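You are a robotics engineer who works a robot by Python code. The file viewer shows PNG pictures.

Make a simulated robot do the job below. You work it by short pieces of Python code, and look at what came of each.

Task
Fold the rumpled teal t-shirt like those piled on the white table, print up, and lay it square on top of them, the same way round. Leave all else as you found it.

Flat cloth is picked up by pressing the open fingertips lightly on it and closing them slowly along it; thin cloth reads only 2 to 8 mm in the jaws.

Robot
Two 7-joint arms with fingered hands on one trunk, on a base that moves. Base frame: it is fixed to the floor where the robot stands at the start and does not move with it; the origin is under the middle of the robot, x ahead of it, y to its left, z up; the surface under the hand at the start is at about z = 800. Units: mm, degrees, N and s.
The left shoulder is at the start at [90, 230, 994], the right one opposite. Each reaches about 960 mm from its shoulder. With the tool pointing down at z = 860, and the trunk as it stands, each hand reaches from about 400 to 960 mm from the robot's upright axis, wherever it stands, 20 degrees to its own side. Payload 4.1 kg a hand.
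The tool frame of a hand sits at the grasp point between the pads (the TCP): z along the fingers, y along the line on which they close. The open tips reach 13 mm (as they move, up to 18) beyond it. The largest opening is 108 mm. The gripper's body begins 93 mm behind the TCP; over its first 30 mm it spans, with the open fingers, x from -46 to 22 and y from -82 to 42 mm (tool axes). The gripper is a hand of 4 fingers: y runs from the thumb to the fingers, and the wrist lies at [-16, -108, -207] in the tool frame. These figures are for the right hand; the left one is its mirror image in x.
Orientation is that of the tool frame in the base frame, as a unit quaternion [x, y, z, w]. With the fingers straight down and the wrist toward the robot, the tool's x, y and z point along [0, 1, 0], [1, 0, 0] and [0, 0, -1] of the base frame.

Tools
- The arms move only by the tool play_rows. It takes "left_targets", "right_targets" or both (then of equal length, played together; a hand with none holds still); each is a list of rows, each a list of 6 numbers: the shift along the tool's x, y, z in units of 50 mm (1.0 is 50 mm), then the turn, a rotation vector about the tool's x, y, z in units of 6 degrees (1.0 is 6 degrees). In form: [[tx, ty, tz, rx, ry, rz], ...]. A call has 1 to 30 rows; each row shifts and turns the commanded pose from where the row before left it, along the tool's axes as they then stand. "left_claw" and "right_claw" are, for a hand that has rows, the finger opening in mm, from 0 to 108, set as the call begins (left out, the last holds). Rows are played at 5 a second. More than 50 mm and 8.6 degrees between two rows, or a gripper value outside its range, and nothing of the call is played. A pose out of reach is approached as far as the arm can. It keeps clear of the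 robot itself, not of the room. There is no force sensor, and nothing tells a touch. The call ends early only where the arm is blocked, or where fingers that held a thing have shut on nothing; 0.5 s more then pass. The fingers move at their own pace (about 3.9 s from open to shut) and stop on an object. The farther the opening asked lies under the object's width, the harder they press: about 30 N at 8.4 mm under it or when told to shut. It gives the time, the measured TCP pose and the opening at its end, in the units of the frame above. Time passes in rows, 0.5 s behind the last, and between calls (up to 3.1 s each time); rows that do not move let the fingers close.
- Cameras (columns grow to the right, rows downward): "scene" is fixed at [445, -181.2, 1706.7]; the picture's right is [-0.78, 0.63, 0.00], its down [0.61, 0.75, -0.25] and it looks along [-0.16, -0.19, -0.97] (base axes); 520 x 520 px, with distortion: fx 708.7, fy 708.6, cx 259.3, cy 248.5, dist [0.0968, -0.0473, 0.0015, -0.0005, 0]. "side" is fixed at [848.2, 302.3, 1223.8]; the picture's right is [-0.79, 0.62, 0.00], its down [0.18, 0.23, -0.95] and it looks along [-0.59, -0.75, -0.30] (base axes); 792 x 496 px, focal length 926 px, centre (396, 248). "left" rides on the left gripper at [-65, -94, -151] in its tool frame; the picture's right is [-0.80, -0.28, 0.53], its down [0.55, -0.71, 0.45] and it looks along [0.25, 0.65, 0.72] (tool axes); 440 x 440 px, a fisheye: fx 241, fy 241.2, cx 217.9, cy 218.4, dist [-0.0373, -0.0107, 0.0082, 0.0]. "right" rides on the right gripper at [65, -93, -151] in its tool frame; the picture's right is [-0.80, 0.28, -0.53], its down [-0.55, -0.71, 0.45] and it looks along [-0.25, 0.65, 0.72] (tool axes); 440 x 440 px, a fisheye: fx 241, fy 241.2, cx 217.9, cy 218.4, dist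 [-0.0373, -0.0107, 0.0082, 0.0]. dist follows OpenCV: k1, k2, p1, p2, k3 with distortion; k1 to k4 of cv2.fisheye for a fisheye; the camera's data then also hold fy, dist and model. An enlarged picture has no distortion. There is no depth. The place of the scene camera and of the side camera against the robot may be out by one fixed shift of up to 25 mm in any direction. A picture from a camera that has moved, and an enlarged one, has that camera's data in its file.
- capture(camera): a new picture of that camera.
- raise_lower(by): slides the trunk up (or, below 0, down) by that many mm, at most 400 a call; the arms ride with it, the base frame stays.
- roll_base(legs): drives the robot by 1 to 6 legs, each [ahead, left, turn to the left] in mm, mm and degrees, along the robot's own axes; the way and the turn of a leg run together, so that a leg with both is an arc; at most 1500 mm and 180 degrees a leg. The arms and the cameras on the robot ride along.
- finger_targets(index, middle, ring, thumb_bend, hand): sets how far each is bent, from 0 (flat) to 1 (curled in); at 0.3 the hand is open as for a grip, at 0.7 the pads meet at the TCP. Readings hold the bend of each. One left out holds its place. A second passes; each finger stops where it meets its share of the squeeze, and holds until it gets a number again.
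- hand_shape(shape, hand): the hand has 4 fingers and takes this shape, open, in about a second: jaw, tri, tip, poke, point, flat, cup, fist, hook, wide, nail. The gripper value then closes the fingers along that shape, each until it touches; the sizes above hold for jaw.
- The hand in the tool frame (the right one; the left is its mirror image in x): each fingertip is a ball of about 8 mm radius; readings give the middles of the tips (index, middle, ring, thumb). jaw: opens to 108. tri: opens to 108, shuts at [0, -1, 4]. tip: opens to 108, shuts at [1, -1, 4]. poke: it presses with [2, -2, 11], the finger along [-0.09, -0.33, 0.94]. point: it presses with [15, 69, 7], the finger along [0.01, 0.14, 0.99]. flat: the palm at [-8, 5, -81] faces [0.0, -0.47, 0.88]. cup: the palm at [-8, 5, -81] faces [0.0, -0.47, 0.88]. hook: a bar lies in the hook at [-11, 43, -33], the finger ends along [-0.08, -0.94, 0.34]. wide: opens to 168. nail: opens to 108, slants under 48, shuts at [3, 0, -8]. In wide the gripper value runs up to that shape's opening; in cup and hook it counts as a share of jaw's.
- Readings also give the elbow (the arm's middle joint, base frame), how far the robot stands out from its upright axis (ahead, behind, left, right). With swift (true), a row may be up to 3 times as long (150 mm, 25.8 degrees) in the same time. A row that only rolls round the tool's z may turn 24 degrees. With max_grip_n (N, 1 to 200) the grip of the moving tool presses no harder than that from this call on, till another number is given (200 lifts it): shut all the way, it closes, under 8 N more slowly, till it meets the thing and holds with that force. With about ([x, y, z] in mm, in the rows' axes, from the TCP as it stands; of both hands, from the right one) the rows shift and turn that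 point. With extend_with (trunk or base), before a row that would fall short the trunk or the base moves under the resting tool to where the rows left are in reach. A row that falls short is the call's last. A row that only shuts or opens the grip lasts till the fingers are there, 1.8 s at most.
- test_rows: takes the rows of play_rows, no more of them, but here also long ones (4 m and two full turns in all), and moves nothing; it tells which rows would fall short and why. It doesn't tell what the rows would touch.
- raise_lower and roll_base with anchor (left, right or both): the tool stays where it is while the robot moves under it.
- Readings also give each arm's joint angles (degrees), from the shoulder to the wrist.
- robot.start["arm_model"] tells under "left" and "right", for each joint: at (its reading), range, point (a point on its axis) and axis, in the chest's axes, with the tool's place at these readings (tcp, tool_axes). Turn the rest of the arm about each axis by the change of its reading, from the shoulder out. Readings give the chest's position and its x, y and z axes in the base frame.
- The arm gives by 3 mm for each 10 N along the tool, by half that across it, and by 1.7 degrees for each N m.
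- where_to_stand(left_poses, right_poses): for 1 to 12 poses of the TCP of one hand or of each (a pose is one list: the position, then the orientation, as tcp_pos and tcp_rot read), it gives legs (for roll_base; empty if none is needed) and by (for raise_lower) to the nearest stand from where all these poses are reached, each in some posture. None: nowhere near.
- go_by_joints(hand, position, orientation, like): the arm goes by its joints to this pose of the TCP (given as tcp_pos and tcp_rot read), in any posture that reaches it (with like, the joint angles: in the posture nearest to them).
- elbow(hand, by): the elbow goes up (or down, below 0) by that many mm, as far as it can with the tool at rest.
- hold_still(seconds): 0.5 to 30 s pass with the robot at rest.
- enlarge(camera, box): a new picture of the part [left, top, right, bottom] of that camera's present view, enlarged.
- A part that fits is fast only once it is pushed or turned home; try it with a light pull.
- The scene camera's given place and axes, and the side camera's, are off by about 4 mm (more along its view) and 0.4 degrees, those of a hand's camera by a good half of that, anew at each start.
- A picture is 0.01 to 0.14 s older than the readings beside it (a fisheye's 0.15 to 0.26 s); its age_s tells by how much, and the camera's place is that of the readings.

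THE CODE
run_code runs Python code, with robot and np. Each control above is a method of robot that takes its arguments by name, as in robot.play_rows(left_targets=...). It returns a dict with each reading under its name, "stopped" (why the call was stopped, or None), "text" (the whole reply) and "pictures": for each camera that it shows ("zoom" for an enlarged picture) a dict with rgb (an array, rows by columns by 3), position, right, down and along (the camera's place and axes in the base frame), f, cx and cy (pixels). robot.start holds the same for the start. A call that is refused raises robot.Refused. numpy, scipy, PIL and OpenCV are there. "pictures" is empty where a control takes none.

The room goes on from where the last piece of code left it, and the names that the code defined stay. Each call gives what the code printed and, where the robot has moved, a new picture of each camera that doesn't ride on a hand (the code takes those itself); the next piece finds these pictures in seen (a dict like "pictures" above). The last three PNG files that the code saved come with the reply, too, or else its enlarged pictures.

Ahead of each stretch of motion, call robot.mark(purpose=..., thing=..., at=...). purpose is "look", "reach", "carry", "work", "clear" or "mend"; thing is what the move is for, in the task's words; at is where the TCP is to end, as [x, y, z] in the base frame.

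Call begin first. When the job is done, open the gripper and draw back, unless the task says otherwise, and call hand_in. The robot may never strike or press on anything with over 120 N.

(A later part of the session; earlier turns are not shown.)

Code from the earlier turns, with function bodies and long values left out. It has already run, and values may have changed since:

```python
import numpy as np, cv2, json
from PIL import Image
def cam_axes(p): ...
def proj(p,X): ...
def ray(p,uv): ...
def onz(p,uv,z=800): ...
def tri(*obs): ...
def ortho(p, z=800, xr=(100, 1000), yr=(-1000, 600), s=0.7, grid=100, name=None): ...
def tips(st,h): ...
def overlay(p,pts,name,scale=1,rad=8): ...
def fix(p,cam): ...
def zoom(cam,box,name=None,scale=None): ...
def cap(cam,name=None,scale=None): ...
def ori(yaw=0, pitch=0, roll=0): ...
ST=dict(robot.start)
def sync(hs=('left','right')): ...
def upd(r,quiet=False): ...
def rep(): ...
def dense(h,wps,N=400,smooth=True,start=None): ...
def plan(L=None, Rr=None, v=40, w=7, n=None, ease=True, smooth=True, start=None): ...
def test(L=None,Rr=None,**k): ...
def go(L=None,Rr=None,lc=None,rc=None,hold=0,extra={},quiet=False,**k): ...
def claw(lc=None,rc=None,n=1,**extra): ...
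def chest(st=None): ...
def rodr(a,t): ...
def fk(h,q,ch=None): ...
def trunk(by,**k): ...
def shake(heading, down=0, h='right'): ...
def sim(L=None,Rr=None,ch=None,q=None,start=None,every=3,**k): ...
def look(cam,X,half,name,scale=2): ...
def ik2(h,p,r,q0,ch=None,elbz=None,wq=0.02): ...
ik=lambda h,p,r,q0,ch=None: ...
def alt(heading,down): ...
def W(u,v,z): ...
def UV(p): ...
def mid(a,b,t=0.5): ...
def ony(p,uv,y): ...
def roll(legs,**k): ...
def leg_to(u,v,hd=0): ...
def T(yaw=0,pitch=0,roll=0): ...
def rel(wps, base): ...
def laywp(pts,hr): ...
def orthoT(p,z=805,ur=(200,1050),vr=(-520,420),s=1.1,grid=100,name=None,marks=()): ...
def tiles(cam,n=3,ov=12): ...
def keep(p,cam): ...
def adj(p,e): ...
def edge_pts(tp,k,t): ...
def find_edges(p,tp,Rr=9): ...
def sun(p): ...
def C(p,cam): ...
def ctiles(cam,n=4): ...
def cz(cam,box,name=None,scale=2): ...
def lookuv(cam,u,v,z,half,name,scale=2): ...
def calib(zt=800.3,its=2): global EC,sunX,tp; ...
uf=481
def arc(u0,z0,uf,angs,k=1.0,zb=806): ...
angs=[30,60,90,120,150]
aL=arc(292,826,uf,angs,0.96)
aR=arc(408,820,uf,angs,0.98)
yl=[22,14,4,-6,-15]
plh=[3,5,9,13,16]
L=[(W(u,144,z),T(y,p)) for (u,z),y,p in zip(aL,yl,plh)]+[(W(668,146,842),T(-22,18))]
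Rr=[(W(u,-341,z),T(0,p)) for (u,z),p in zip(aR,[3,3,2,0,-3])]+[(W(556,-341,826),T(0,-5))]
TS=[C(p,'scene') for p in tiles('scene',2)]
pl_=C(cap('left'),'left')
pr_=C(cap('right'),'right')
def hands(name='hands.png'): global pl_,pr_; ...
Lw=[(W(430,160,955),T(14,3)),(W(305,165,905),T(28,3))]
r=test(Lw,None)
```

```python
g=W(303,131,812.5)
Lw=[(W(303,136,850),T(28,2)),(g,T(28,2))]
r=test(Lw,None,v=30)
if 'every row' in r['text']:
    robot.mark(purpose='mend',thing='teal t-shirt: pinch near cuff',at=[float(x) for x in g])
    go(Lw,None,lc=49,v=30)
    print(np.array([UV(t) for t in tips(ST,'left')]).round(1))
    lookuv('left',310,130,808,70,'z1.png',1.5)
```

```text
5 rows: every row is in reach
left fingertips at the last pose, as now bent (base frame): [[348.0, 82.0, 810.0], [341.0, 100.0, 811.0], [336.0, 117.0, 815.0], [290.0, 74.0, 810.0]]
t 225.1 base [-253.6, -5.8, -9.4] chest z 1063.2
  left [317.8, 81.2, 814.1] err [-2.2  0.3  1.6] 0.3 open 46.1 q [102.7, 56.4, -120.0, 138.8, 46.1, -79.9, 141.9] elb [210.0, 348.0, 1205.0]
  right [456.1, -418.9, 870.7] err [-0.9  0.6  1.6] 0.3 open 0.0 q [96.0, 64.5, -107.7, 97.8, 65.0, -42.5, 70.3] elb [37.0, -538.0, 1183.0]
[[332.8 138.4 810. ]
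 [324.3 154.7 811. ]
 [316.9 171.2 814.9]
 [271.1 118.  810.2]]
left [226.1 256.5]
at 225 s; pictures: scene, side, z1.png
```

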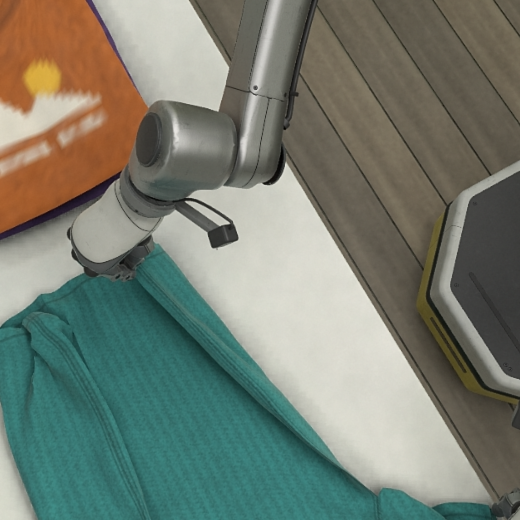

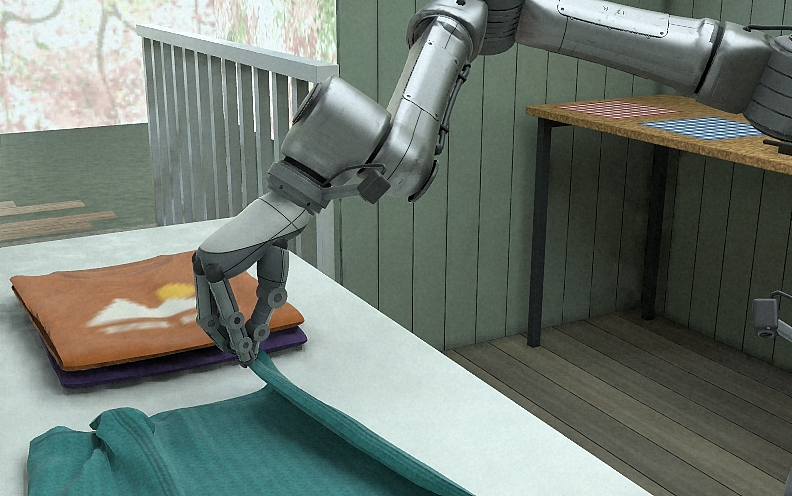

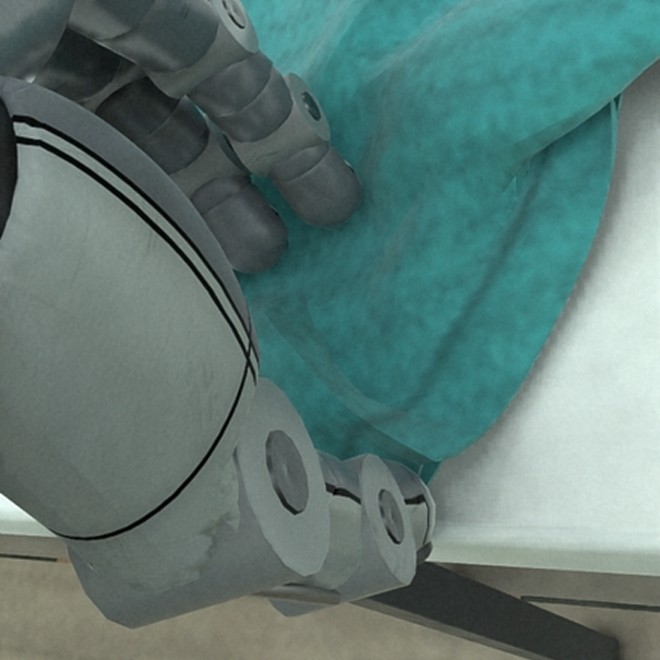

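```python
go([(W(304,131,810.5),T(28,2))],None,lc=0,n=1,ease=False,hold=10)
print(np.array([UV(t) for t in tips(ST,'left')]).round(1))
lookuv('left',310,130,808,70,'z0.png',1.5)
robot.mark(purpose='work',thing='teal t-shirt: fold near side over the back',at=[float(x) for x in W(660,140,842)])
go([(W(312,132,850),T(26,3)),(W(338,134,900),T(21,4))],None,v=28)
hands()
lookuv('left',360,130,860,90,'z1.png',1.5);
```

```text
t 227.8 base [-253.6, -5.8, -9.4] chest z 1063.2
  left [319.0, 80.3, 814.5] err [-2.  -0.4  4. ] 0.4 open 0.0 q [102.6, 56.4, -119.8, 138.5, 46.0, -79.8, 141.8] elb [210.0, 348.0, 1205.0]
  right [455.8, -419.2, 870.8] err [-1.2  0.3  1.7] 0.3 open 0.0 q [96.0, 64.5, -107.7, 97.7, 65.1, -42.5, 70.2] elb [37.0, -538.0, 1183.0]
[[310.5 124.3 810. ]
 [303.  139.1 809.6]
 [290.  154.2 814.4]
 [294.1 124.7 808.8]]
left [225.2 258.3]
t 229.3 base [-253.6, -5.8, -9.4] chest z 1063.1
  left [352.9, 78.5, 901.5] err [-2.2  0.3  1.5] 0.2 open 0.0 q [111.8, 62.8, -116.5, 136.8, 53.3, -74.5, 126.4] elb [176.0, 372.0, 1257.0]
  right [456.2, -419.1, 870.6] err [-0.8  0.4  1.5] 0.3 open 0.0 q [96.0, 64.5, -107.7, 97.8, 65.1, -42.5, 70.2] elb [37.0, -538.0, 1183.0]
left [248.4 255.9]
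at 230 s; pictures: scene, side, z0.png, hands.png, z1.png
```

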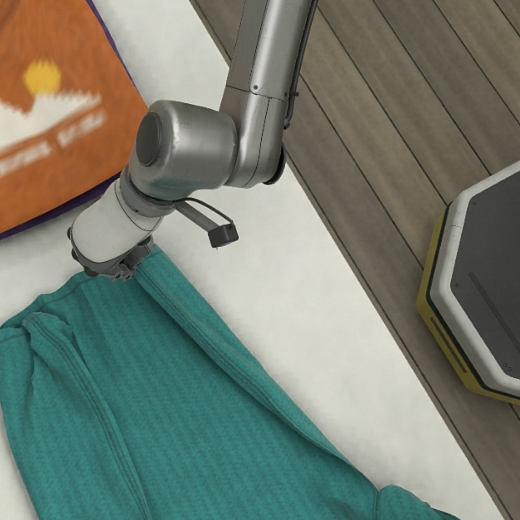

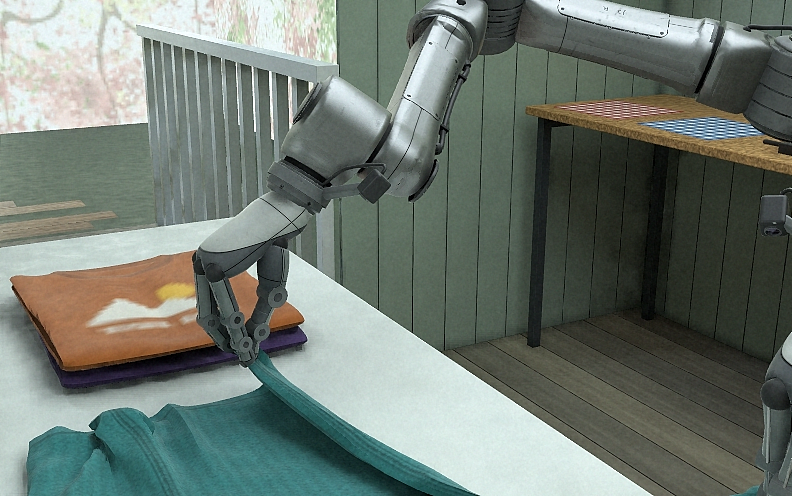

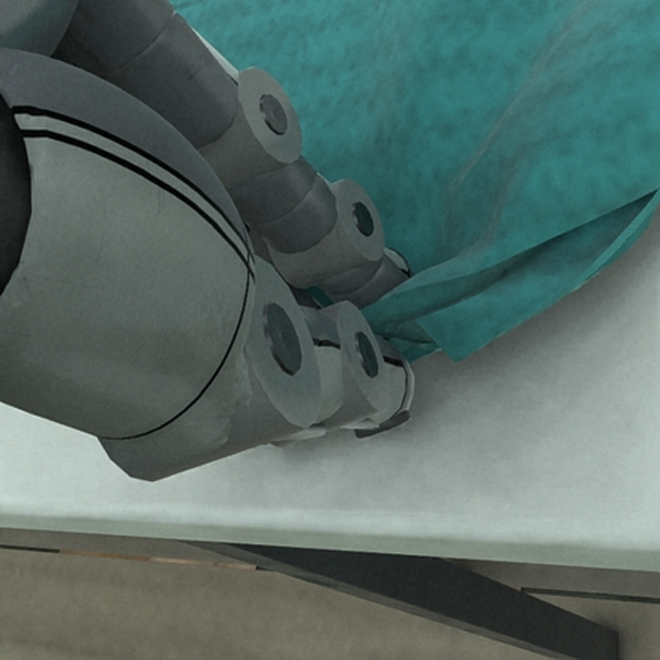

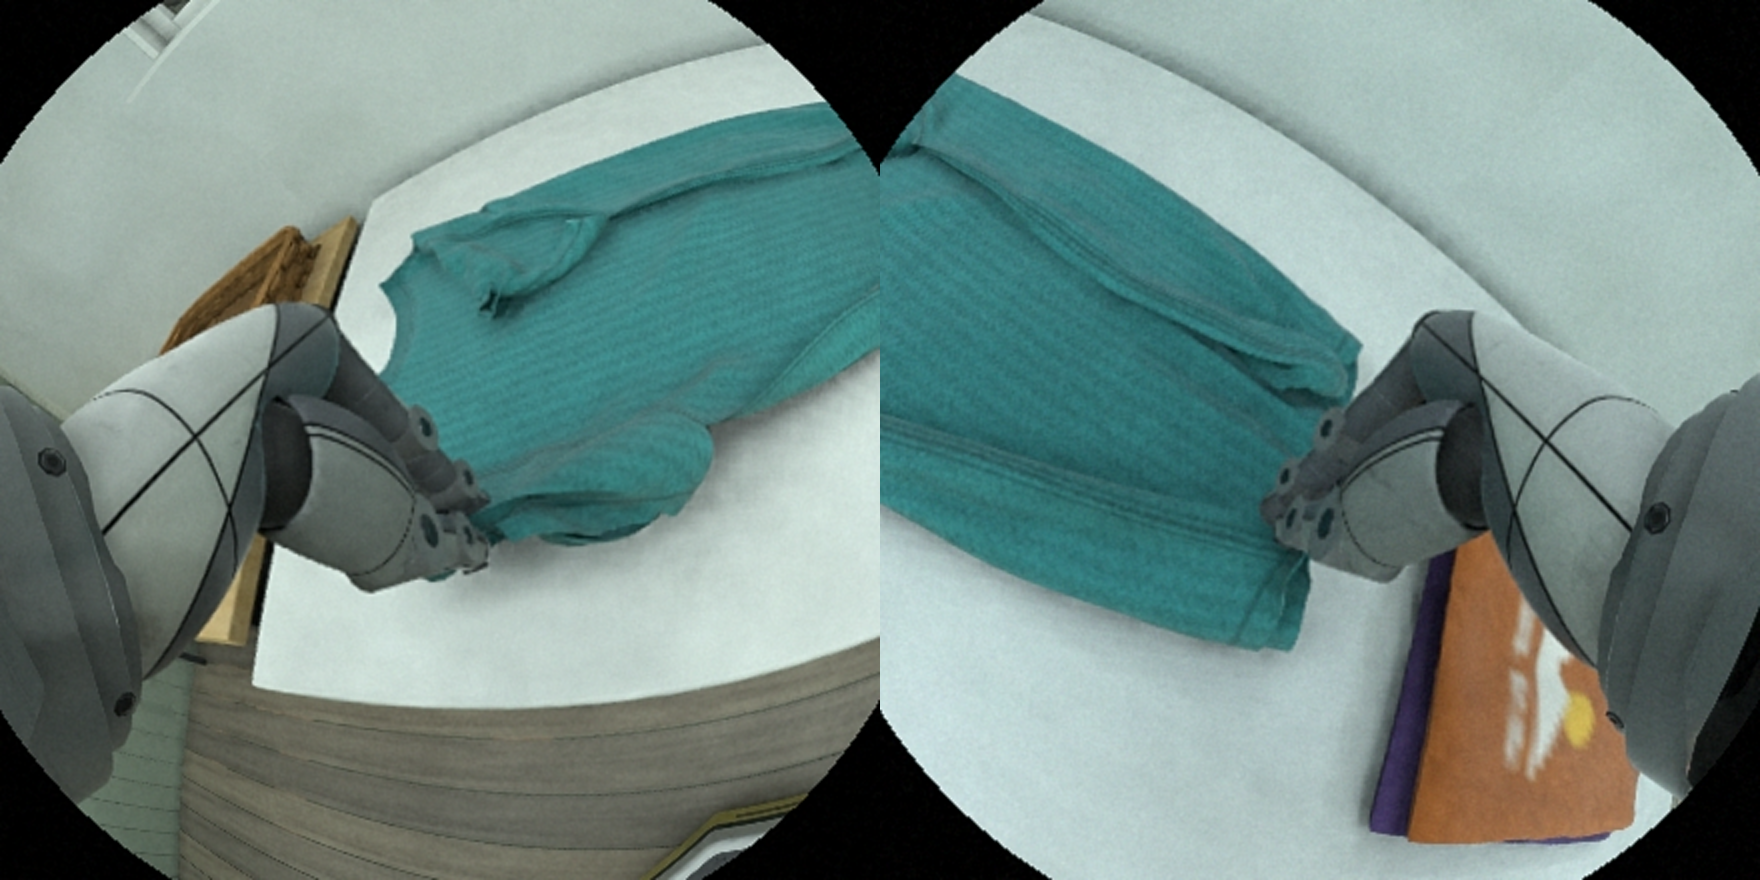

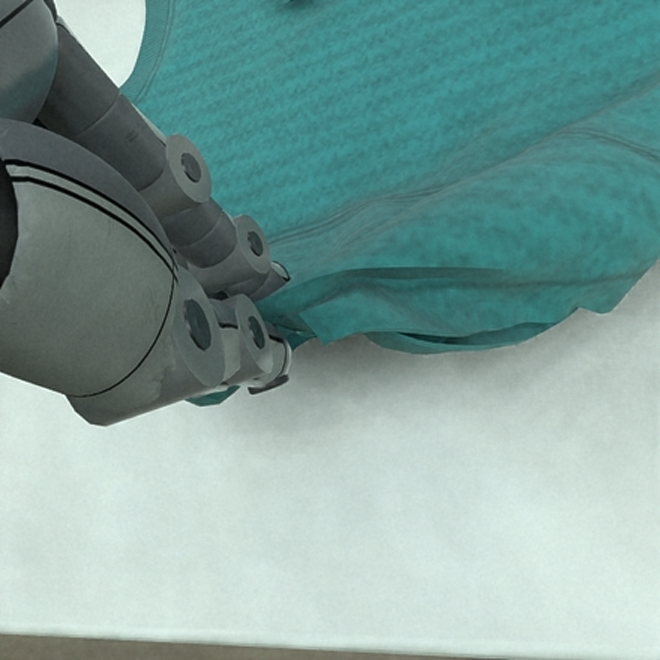

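```python
Lw=[(W(396,135,952),T(14,5)),(W(481,136,974),T(4,9)),(W(566,136,952),T(-6,13))]
r=test(Lw,None,v=30)
if 'every row' in r['text']:
    go(Lw,None,v=30)
    TS=[C(p,'scene') for p in tiles('scene',2)]
    orthoT(TS,z=805,ur=(250,800),vr=(-550,200),s=1.3,grid=50,name='o1.png')
    hands()
    orthoT([pl_],z=806,ur=(300,850),vr=(-300,400),s=1.2,grid=50,name='o2.png');
```

```text
10 rows: every row is in reach
left fingertips at the last pose, as now bent (base frame): [[580.0, 33.0, 950.0], [585.0, 49.0, 951.0], [585.0, 70.0, 954.0], [569.0, 45.0, 947.0]]
t 232.4 base [-253.6, -5.8, -9.4] chest z 1063.5
  left [578.0, 44.6, 954.1] err [-2.5  0.8  2.1] 0.4 open 0.0 q [105.7, 56.7, -113.3, 96.2, 52.3, -37.5, 84.5] elb [205.0, 343.0, 1225.0]
  right [456.0, -418.9, 871.0] err [-1.   0.6  1.9] 0.3 open 0.0 q [96.0, 64.6, -107.7, 97.9, 64.9, -42.5, 70.4] elb [36.0, -539.0, 1183.0]
at 233 s; pictures: scene, side, o1.png, hands.png, o2.png
```

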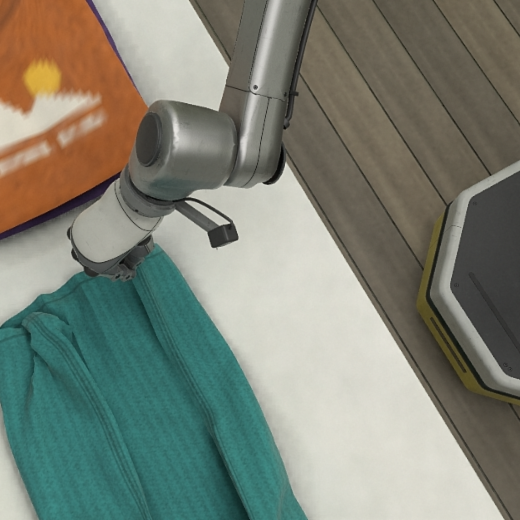

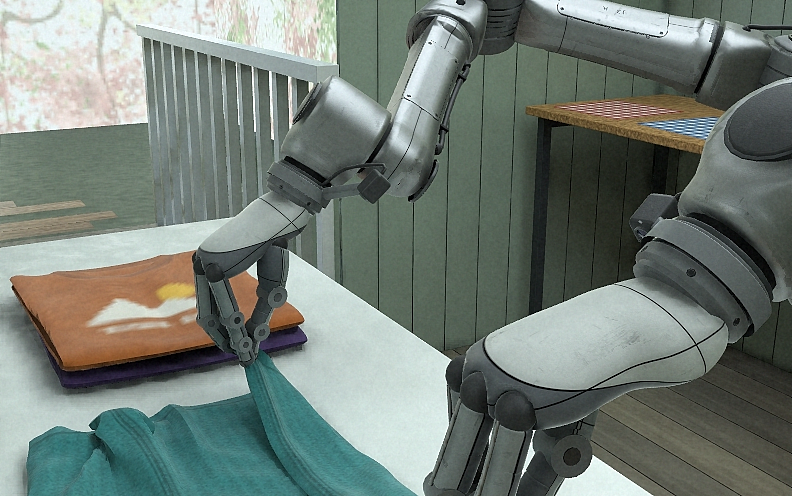

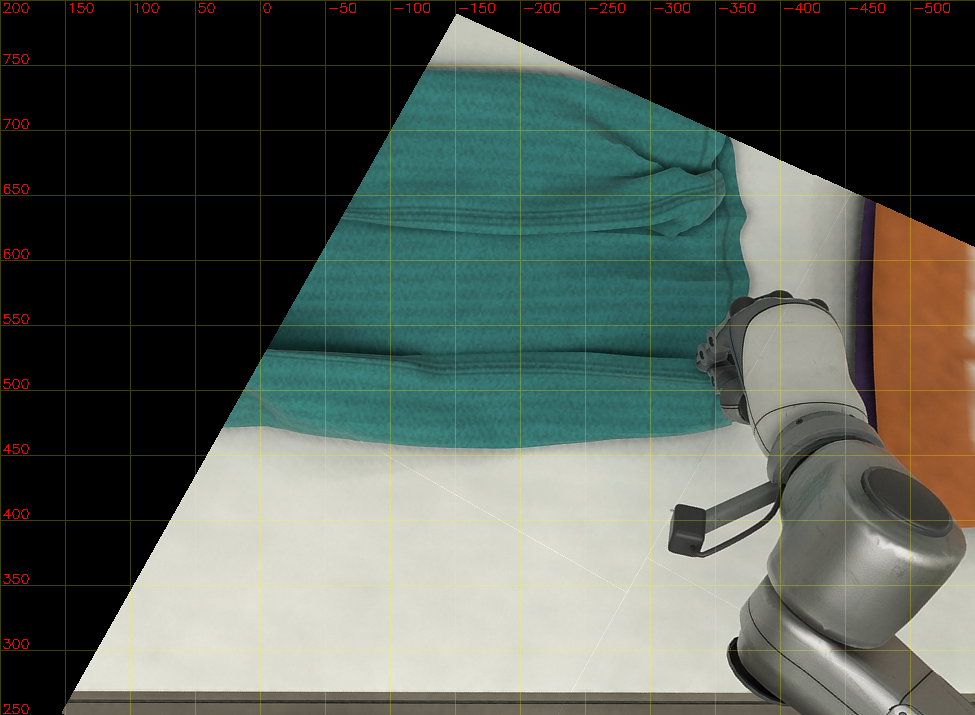

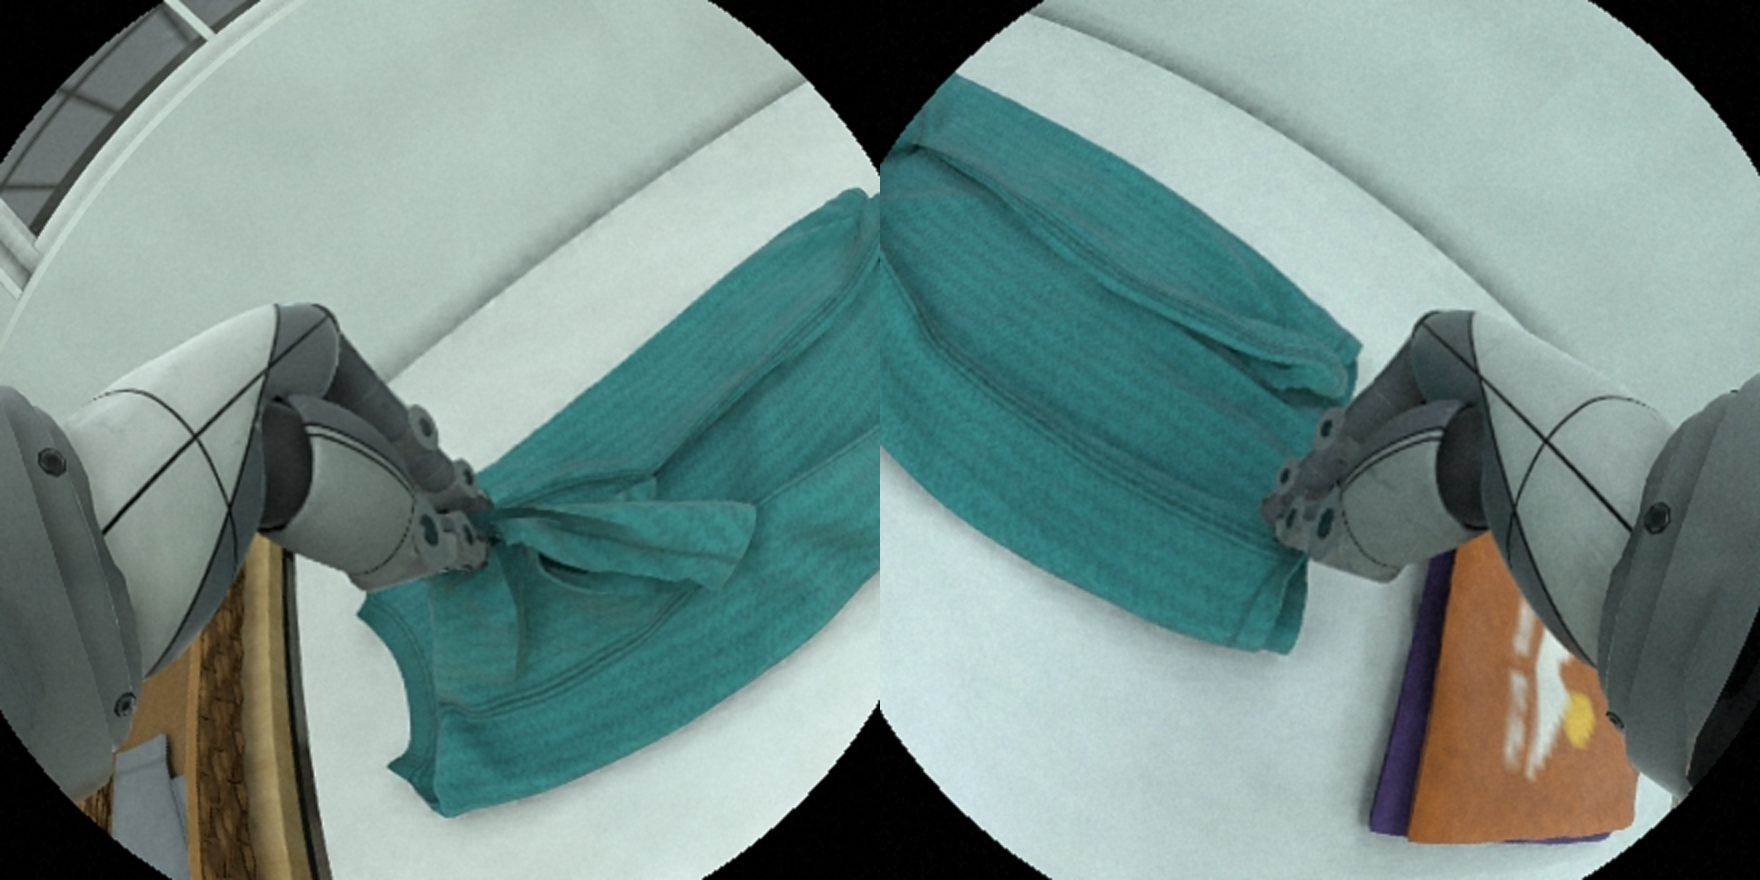

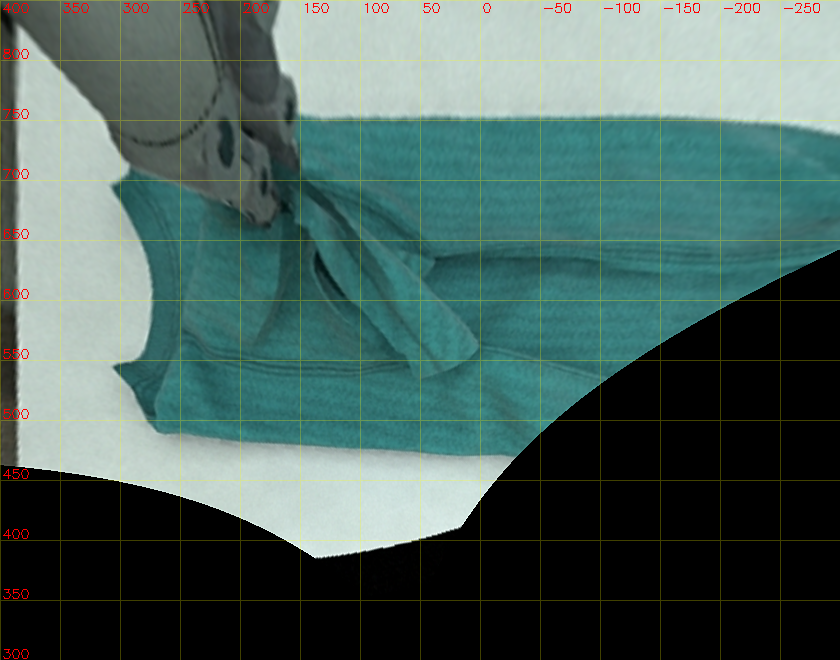

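```python
Lw=[(W(628,150,922),T(-13,16)),(W(668,162,862),T(-20,18))]
Rw=[(W(553,-344,864),T(0,-2)),(W(574,-346,842),T(0,-4))]
r=test(Lw,Rw,v=25)
def view(ur=(300,850),vr=(-300,400)):
    global TS
    TS=[C(p,'scene') for p in tiles('scene',2)]
    orthoT(TS,z=805,ur=(300,800),vr=(-550,150),s=1.3,grid=50,name='o1.png')
    hands()
    orthoT([pl_],z=808,ur=ur,vr=vr,s=1.2,grid=50,name='o2.png');
if 'every row' in r['text']:
    go(Lw,Rw,v=25)
    view()
```

```text
8 rows: every row is in reach
left fingertips at the last pose, as now bent (base frame): [[683.0, 42.0, 861.0], [692.0, 56.0, 861.0], [696.0, 77.0, 865.0], [675.0, 56.0, 857.0]]
right fingertips at the last pose, as now bent (base frame): [[515.0, -423.0, 839.0], [509.0, -442.0, 840.0], [506.0, -459.0, 843.0], [509.0, -430.0, 843.0]]
t 236.0 base [-253.6, -5.8, -9.4] chest z 1063.5
  left [683.3, 53.8, 864.7] err [-2.   0.7  2.7] 0.5 open 0.0 q [93.8, 44.8, -117.8, 65.7, 63.2, -6.9, 61.4] elb [245.0, 291.0, 1139.0]
  right [510.1, -432.7, 844.2] err [-1.2  0.6  2.2] 0.5 open 0.0 q [94.0, 54.7, -107.4, 79.5, 80.3, -40.7, 54.6] elb [85.0, -498.0, 1160.0]
at 236 s; pictures: scene, side, o1.png, hands.png, o2.png
```

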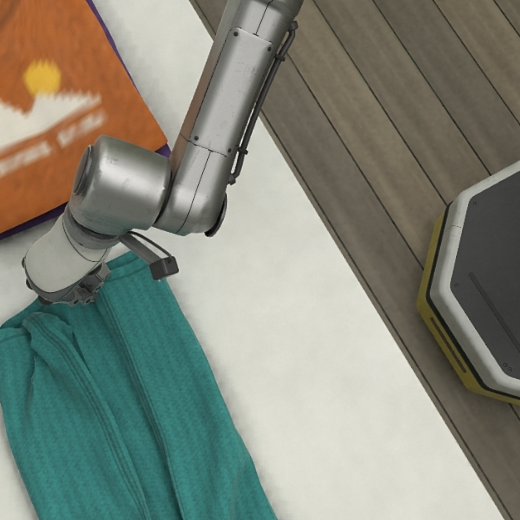

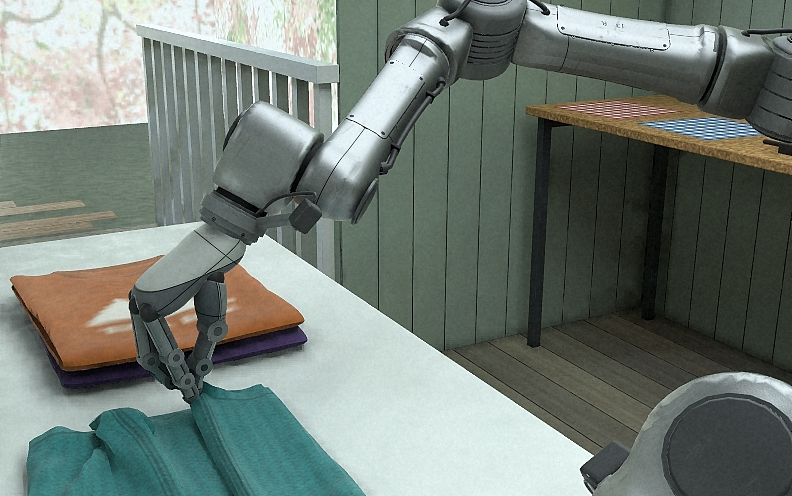

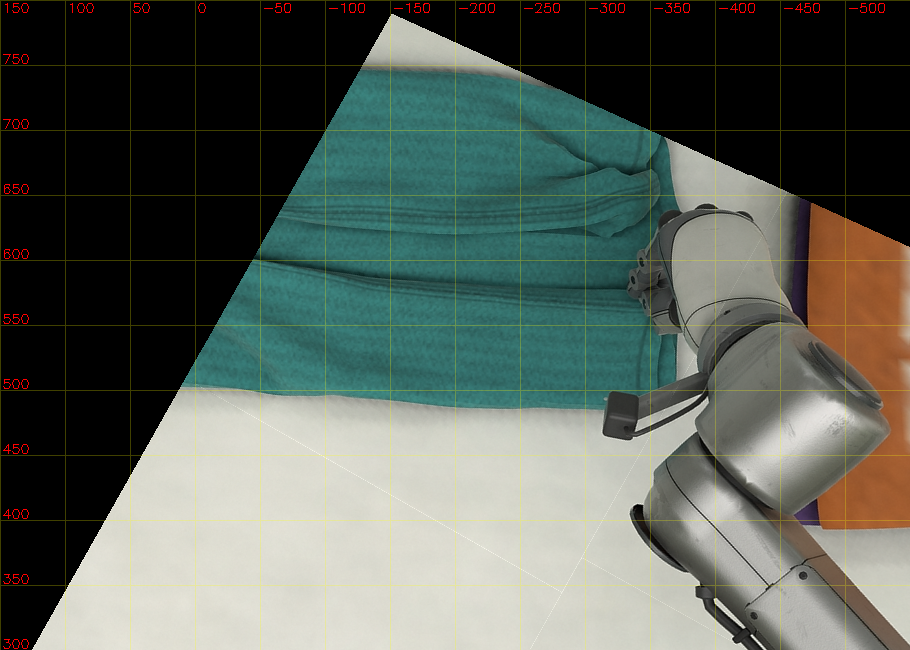

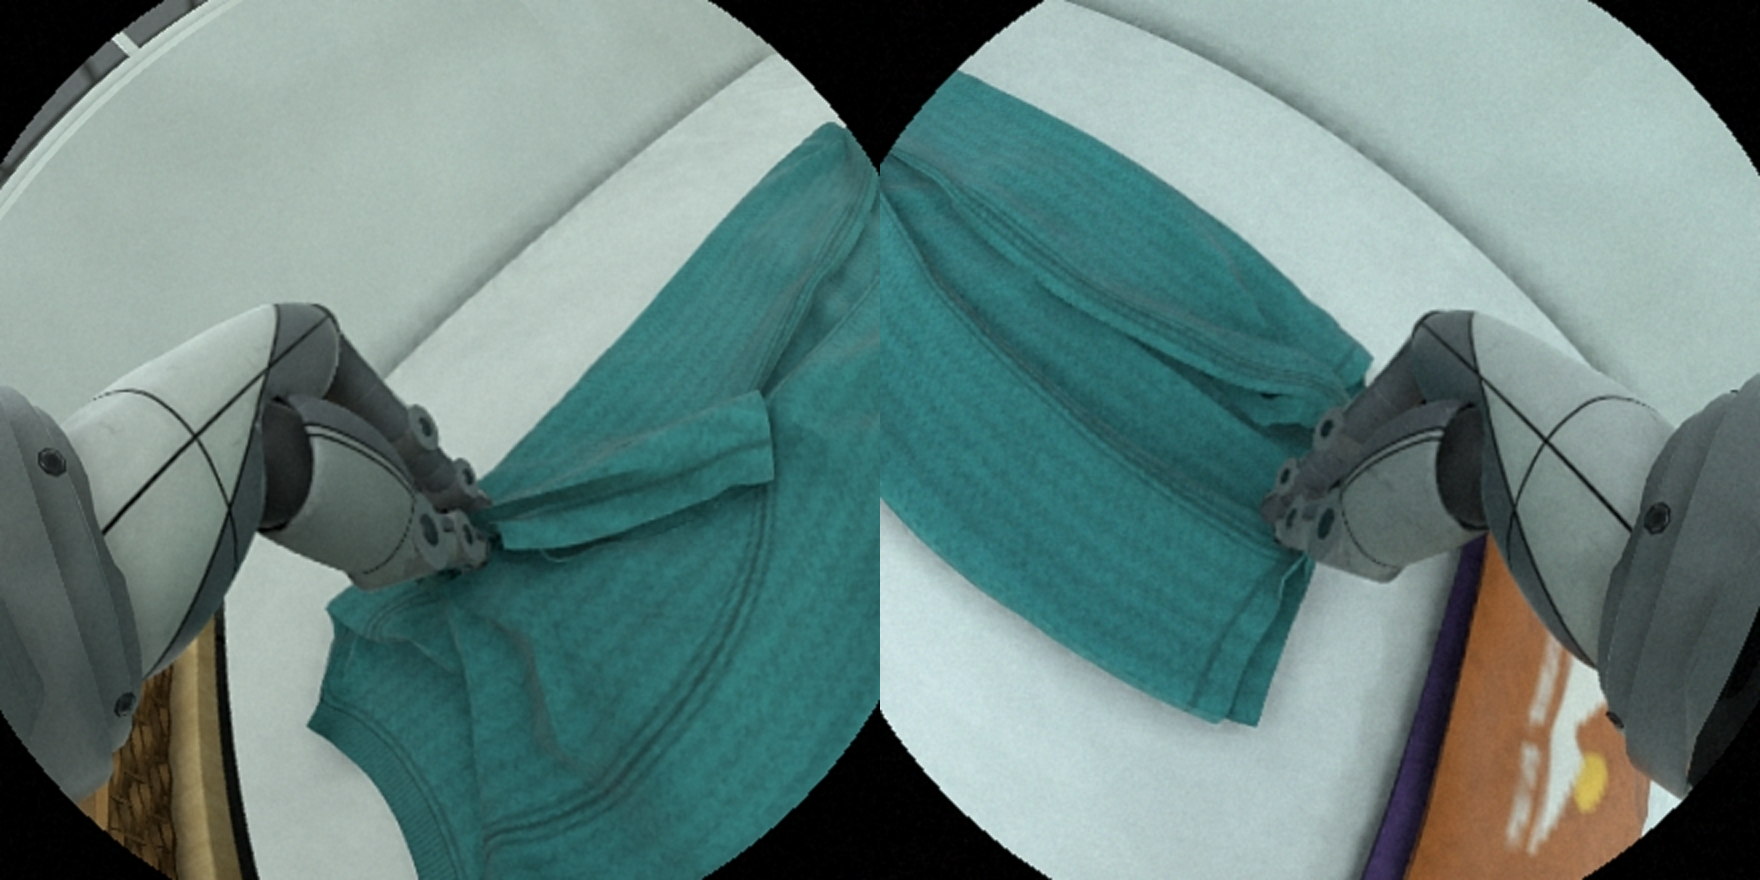

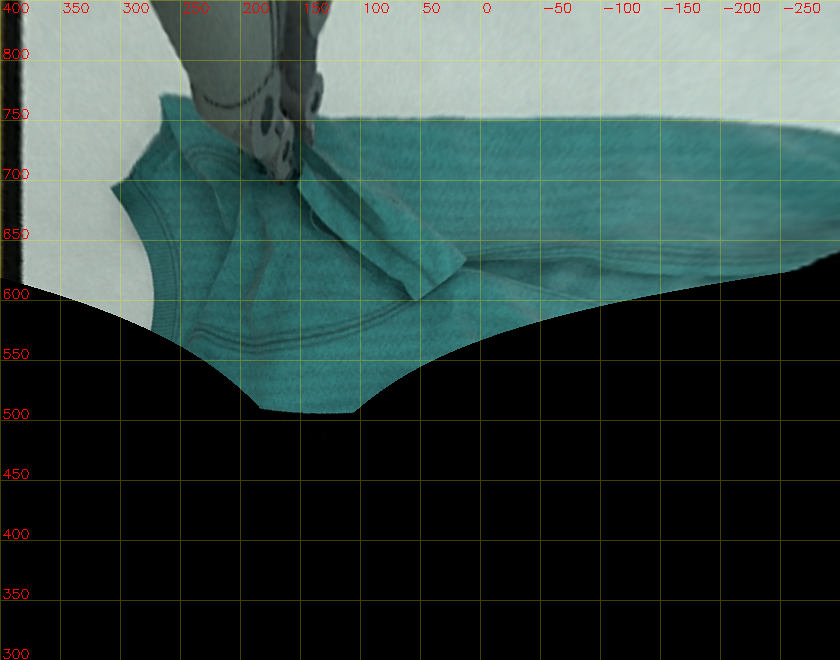

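```python
Lw=[(W(669,160,838),T(-22,16))]
Rw=[(W(578,-345,826),T(0,-6))]
r=test(Lw,Rw,v=15)
if 'every row' in r['text']:
    go(Lw,Rw,v=15,quiet=True)
    robot.mark(purpose='clear',thing='teal t-shirt: let go of the near side',at=[float(x) for x in W(600,170,960)])
    claw(lc=42,rc=42,n=7)
    Lw=[(W(671,162,875),T(-22,16)),(W(640,165,950),T(-20,12))]
    Rw=[(W(581,-347,862),T(0,-6)),(W(560,-365,935),T(10,-3))]
    r=test(Lw,Rw,v=30)
    if 'every row' in r['text']:
        go(Lw,Rw,v=30)
    view()
```

```text
4 rows: every row is in reach
left fingertips at the last pose, as now bent (base frame): [[683.0, 40.0, 837.0], [693.0, 54.0, 837.0], [698.0, 74.0, 841.0], [677.0, 54.0, 833.0]]
right fingertips at the last pose, as now bent (base frame): [[519.0, -423.0, 823.0], [513.0, -442.0, 824.0], [511.0, -459.0, 827.0], [513.0, -430.0, 827.0]]
t 239.6 base [-253.6, -5.8, -9.4] chest z 1063.3
  left [684.3, 51.4, 840.3] err [-1.7  0.4  2.3] 0.3 open 42.5 q [97.9, 38.7, -134.4, 61.5, 71.4, 3.7, 65.1] elb [250.0, 251.0, 1150.0]
  right [514.0, -432.4, 828.5] err [-1.4  0.6  2.5] 0.4 open 43.2 q [92.6, 52.4, -106.4, 75.5, 84.1, -41.8, 50.5] elb [95.0, -489.0, 1149.0]
6 rows: every row is in reach
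left fingertips at the last pose, as now bent (base frame): [[677.0, 39.0, 955.0], [686.0, 55.0, 955.0], [694.0, 71.0, 959.0], [632.0, 76.0, 944.0]]
right fingertips at the last pose, as now bent (base frame): [[521.0, -440.0, 932.0], [522.0, -459.0, 932.0], [523.0, -477.0, 935.0], [463.0, -451.0, 936.0]]
t 241.9 base [-253.6, -5.8, -9.4] chest z 1063.3
  left [655.6, 60.2, 953.3] err [-2.5 -0.4  3.3] 0.3 open 42.3 q [111.5, 43.0, -146.8, 61.1, 15.9, 16.4, 128.6] elb [223.0, 262.0, 1237.0]
  right [492.3, -449.5, 936.8] err [-2.1  0.3  1.8] 0.2 open 43.2 q [98.9, 61.5, -100.8, 80.9, 93.0, -46.0, 32.7] elb [52.0, -519.0, 1198.0]
at 242 s; pictures: scene, side, o1.png, hands.png, o2.png
```

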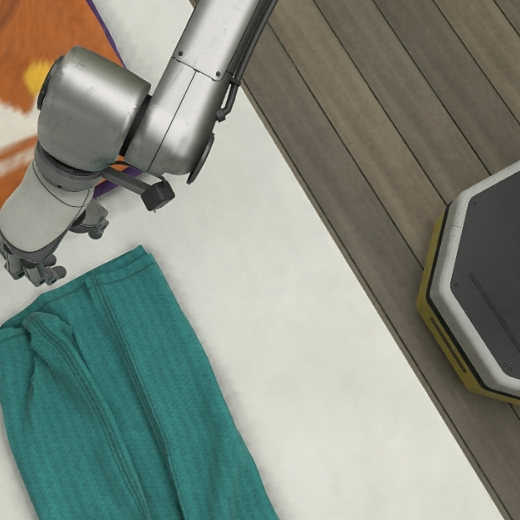

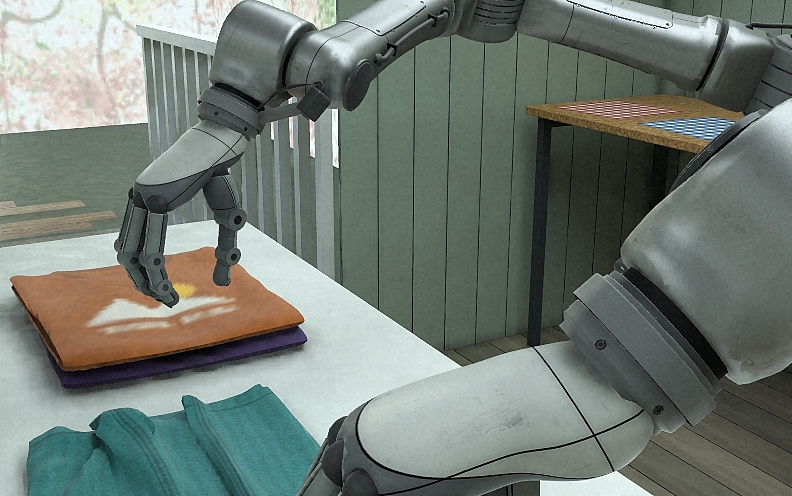

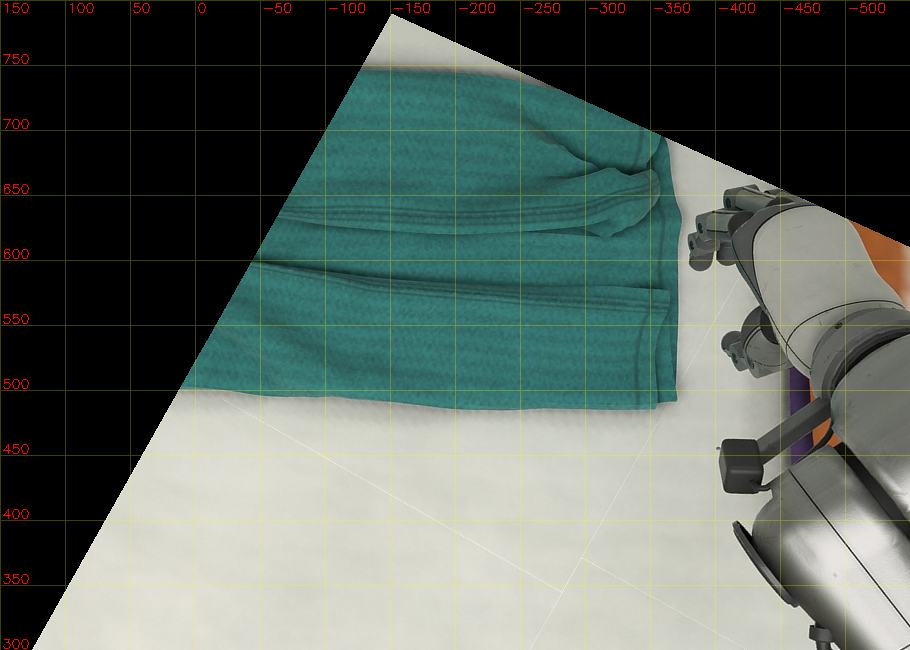

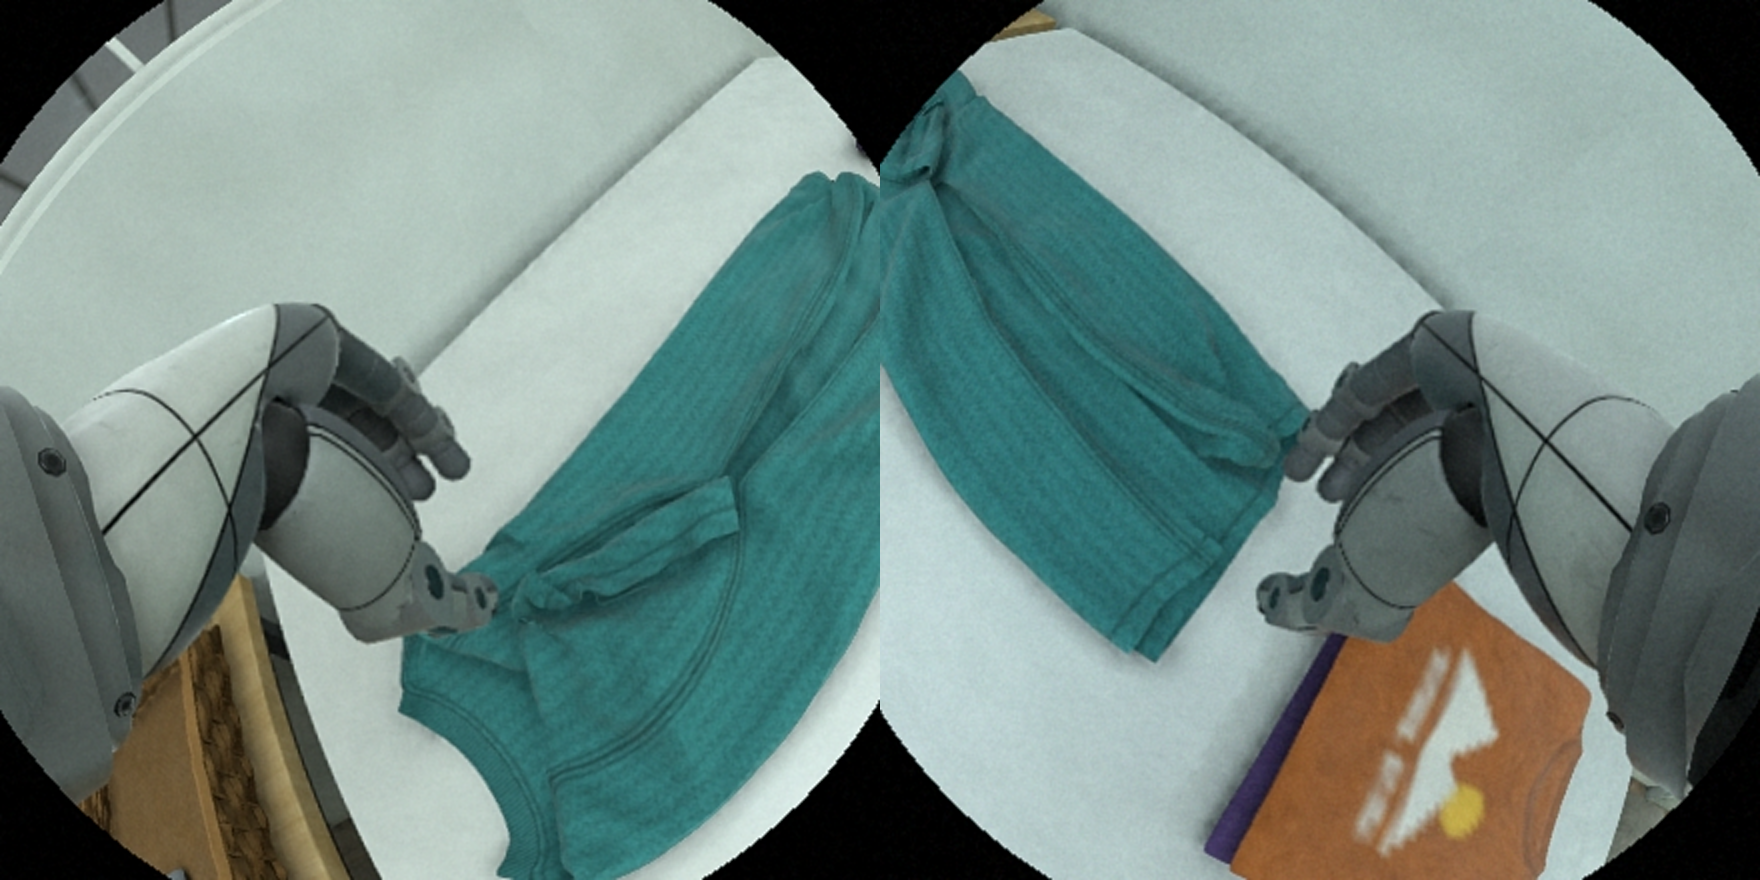

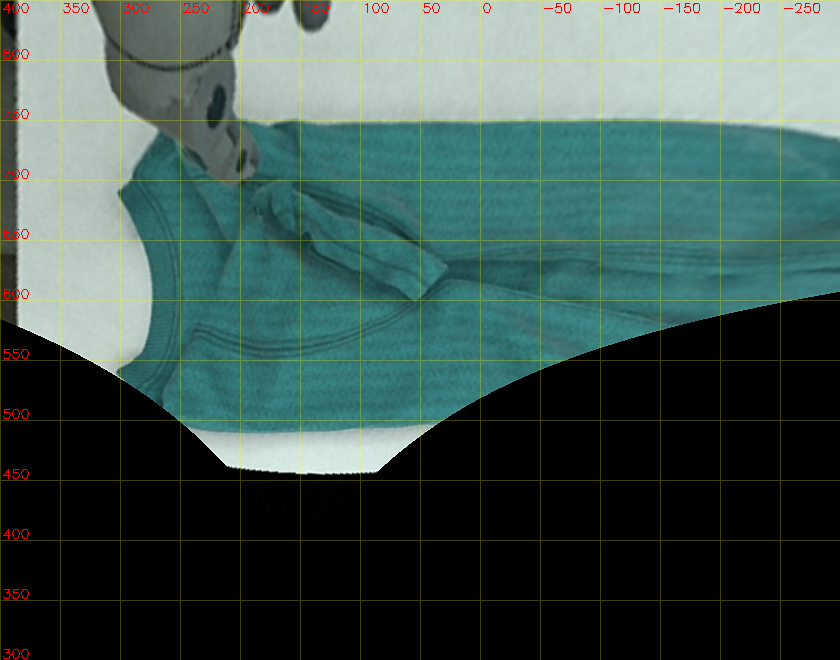

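```python
a=cz('side',[0,370,190,496],'z1.png',2)
b=lookuv('scene',670,-320,812,65,'z2.png',2)
c=lookuv('right',670,-320,812,60,'z3.png',2)
```

```text
scene [ 35.1 347.7]
right [183.7 210.5]
at 242 s; pictures: z1.png, z2.png, z3.png
```

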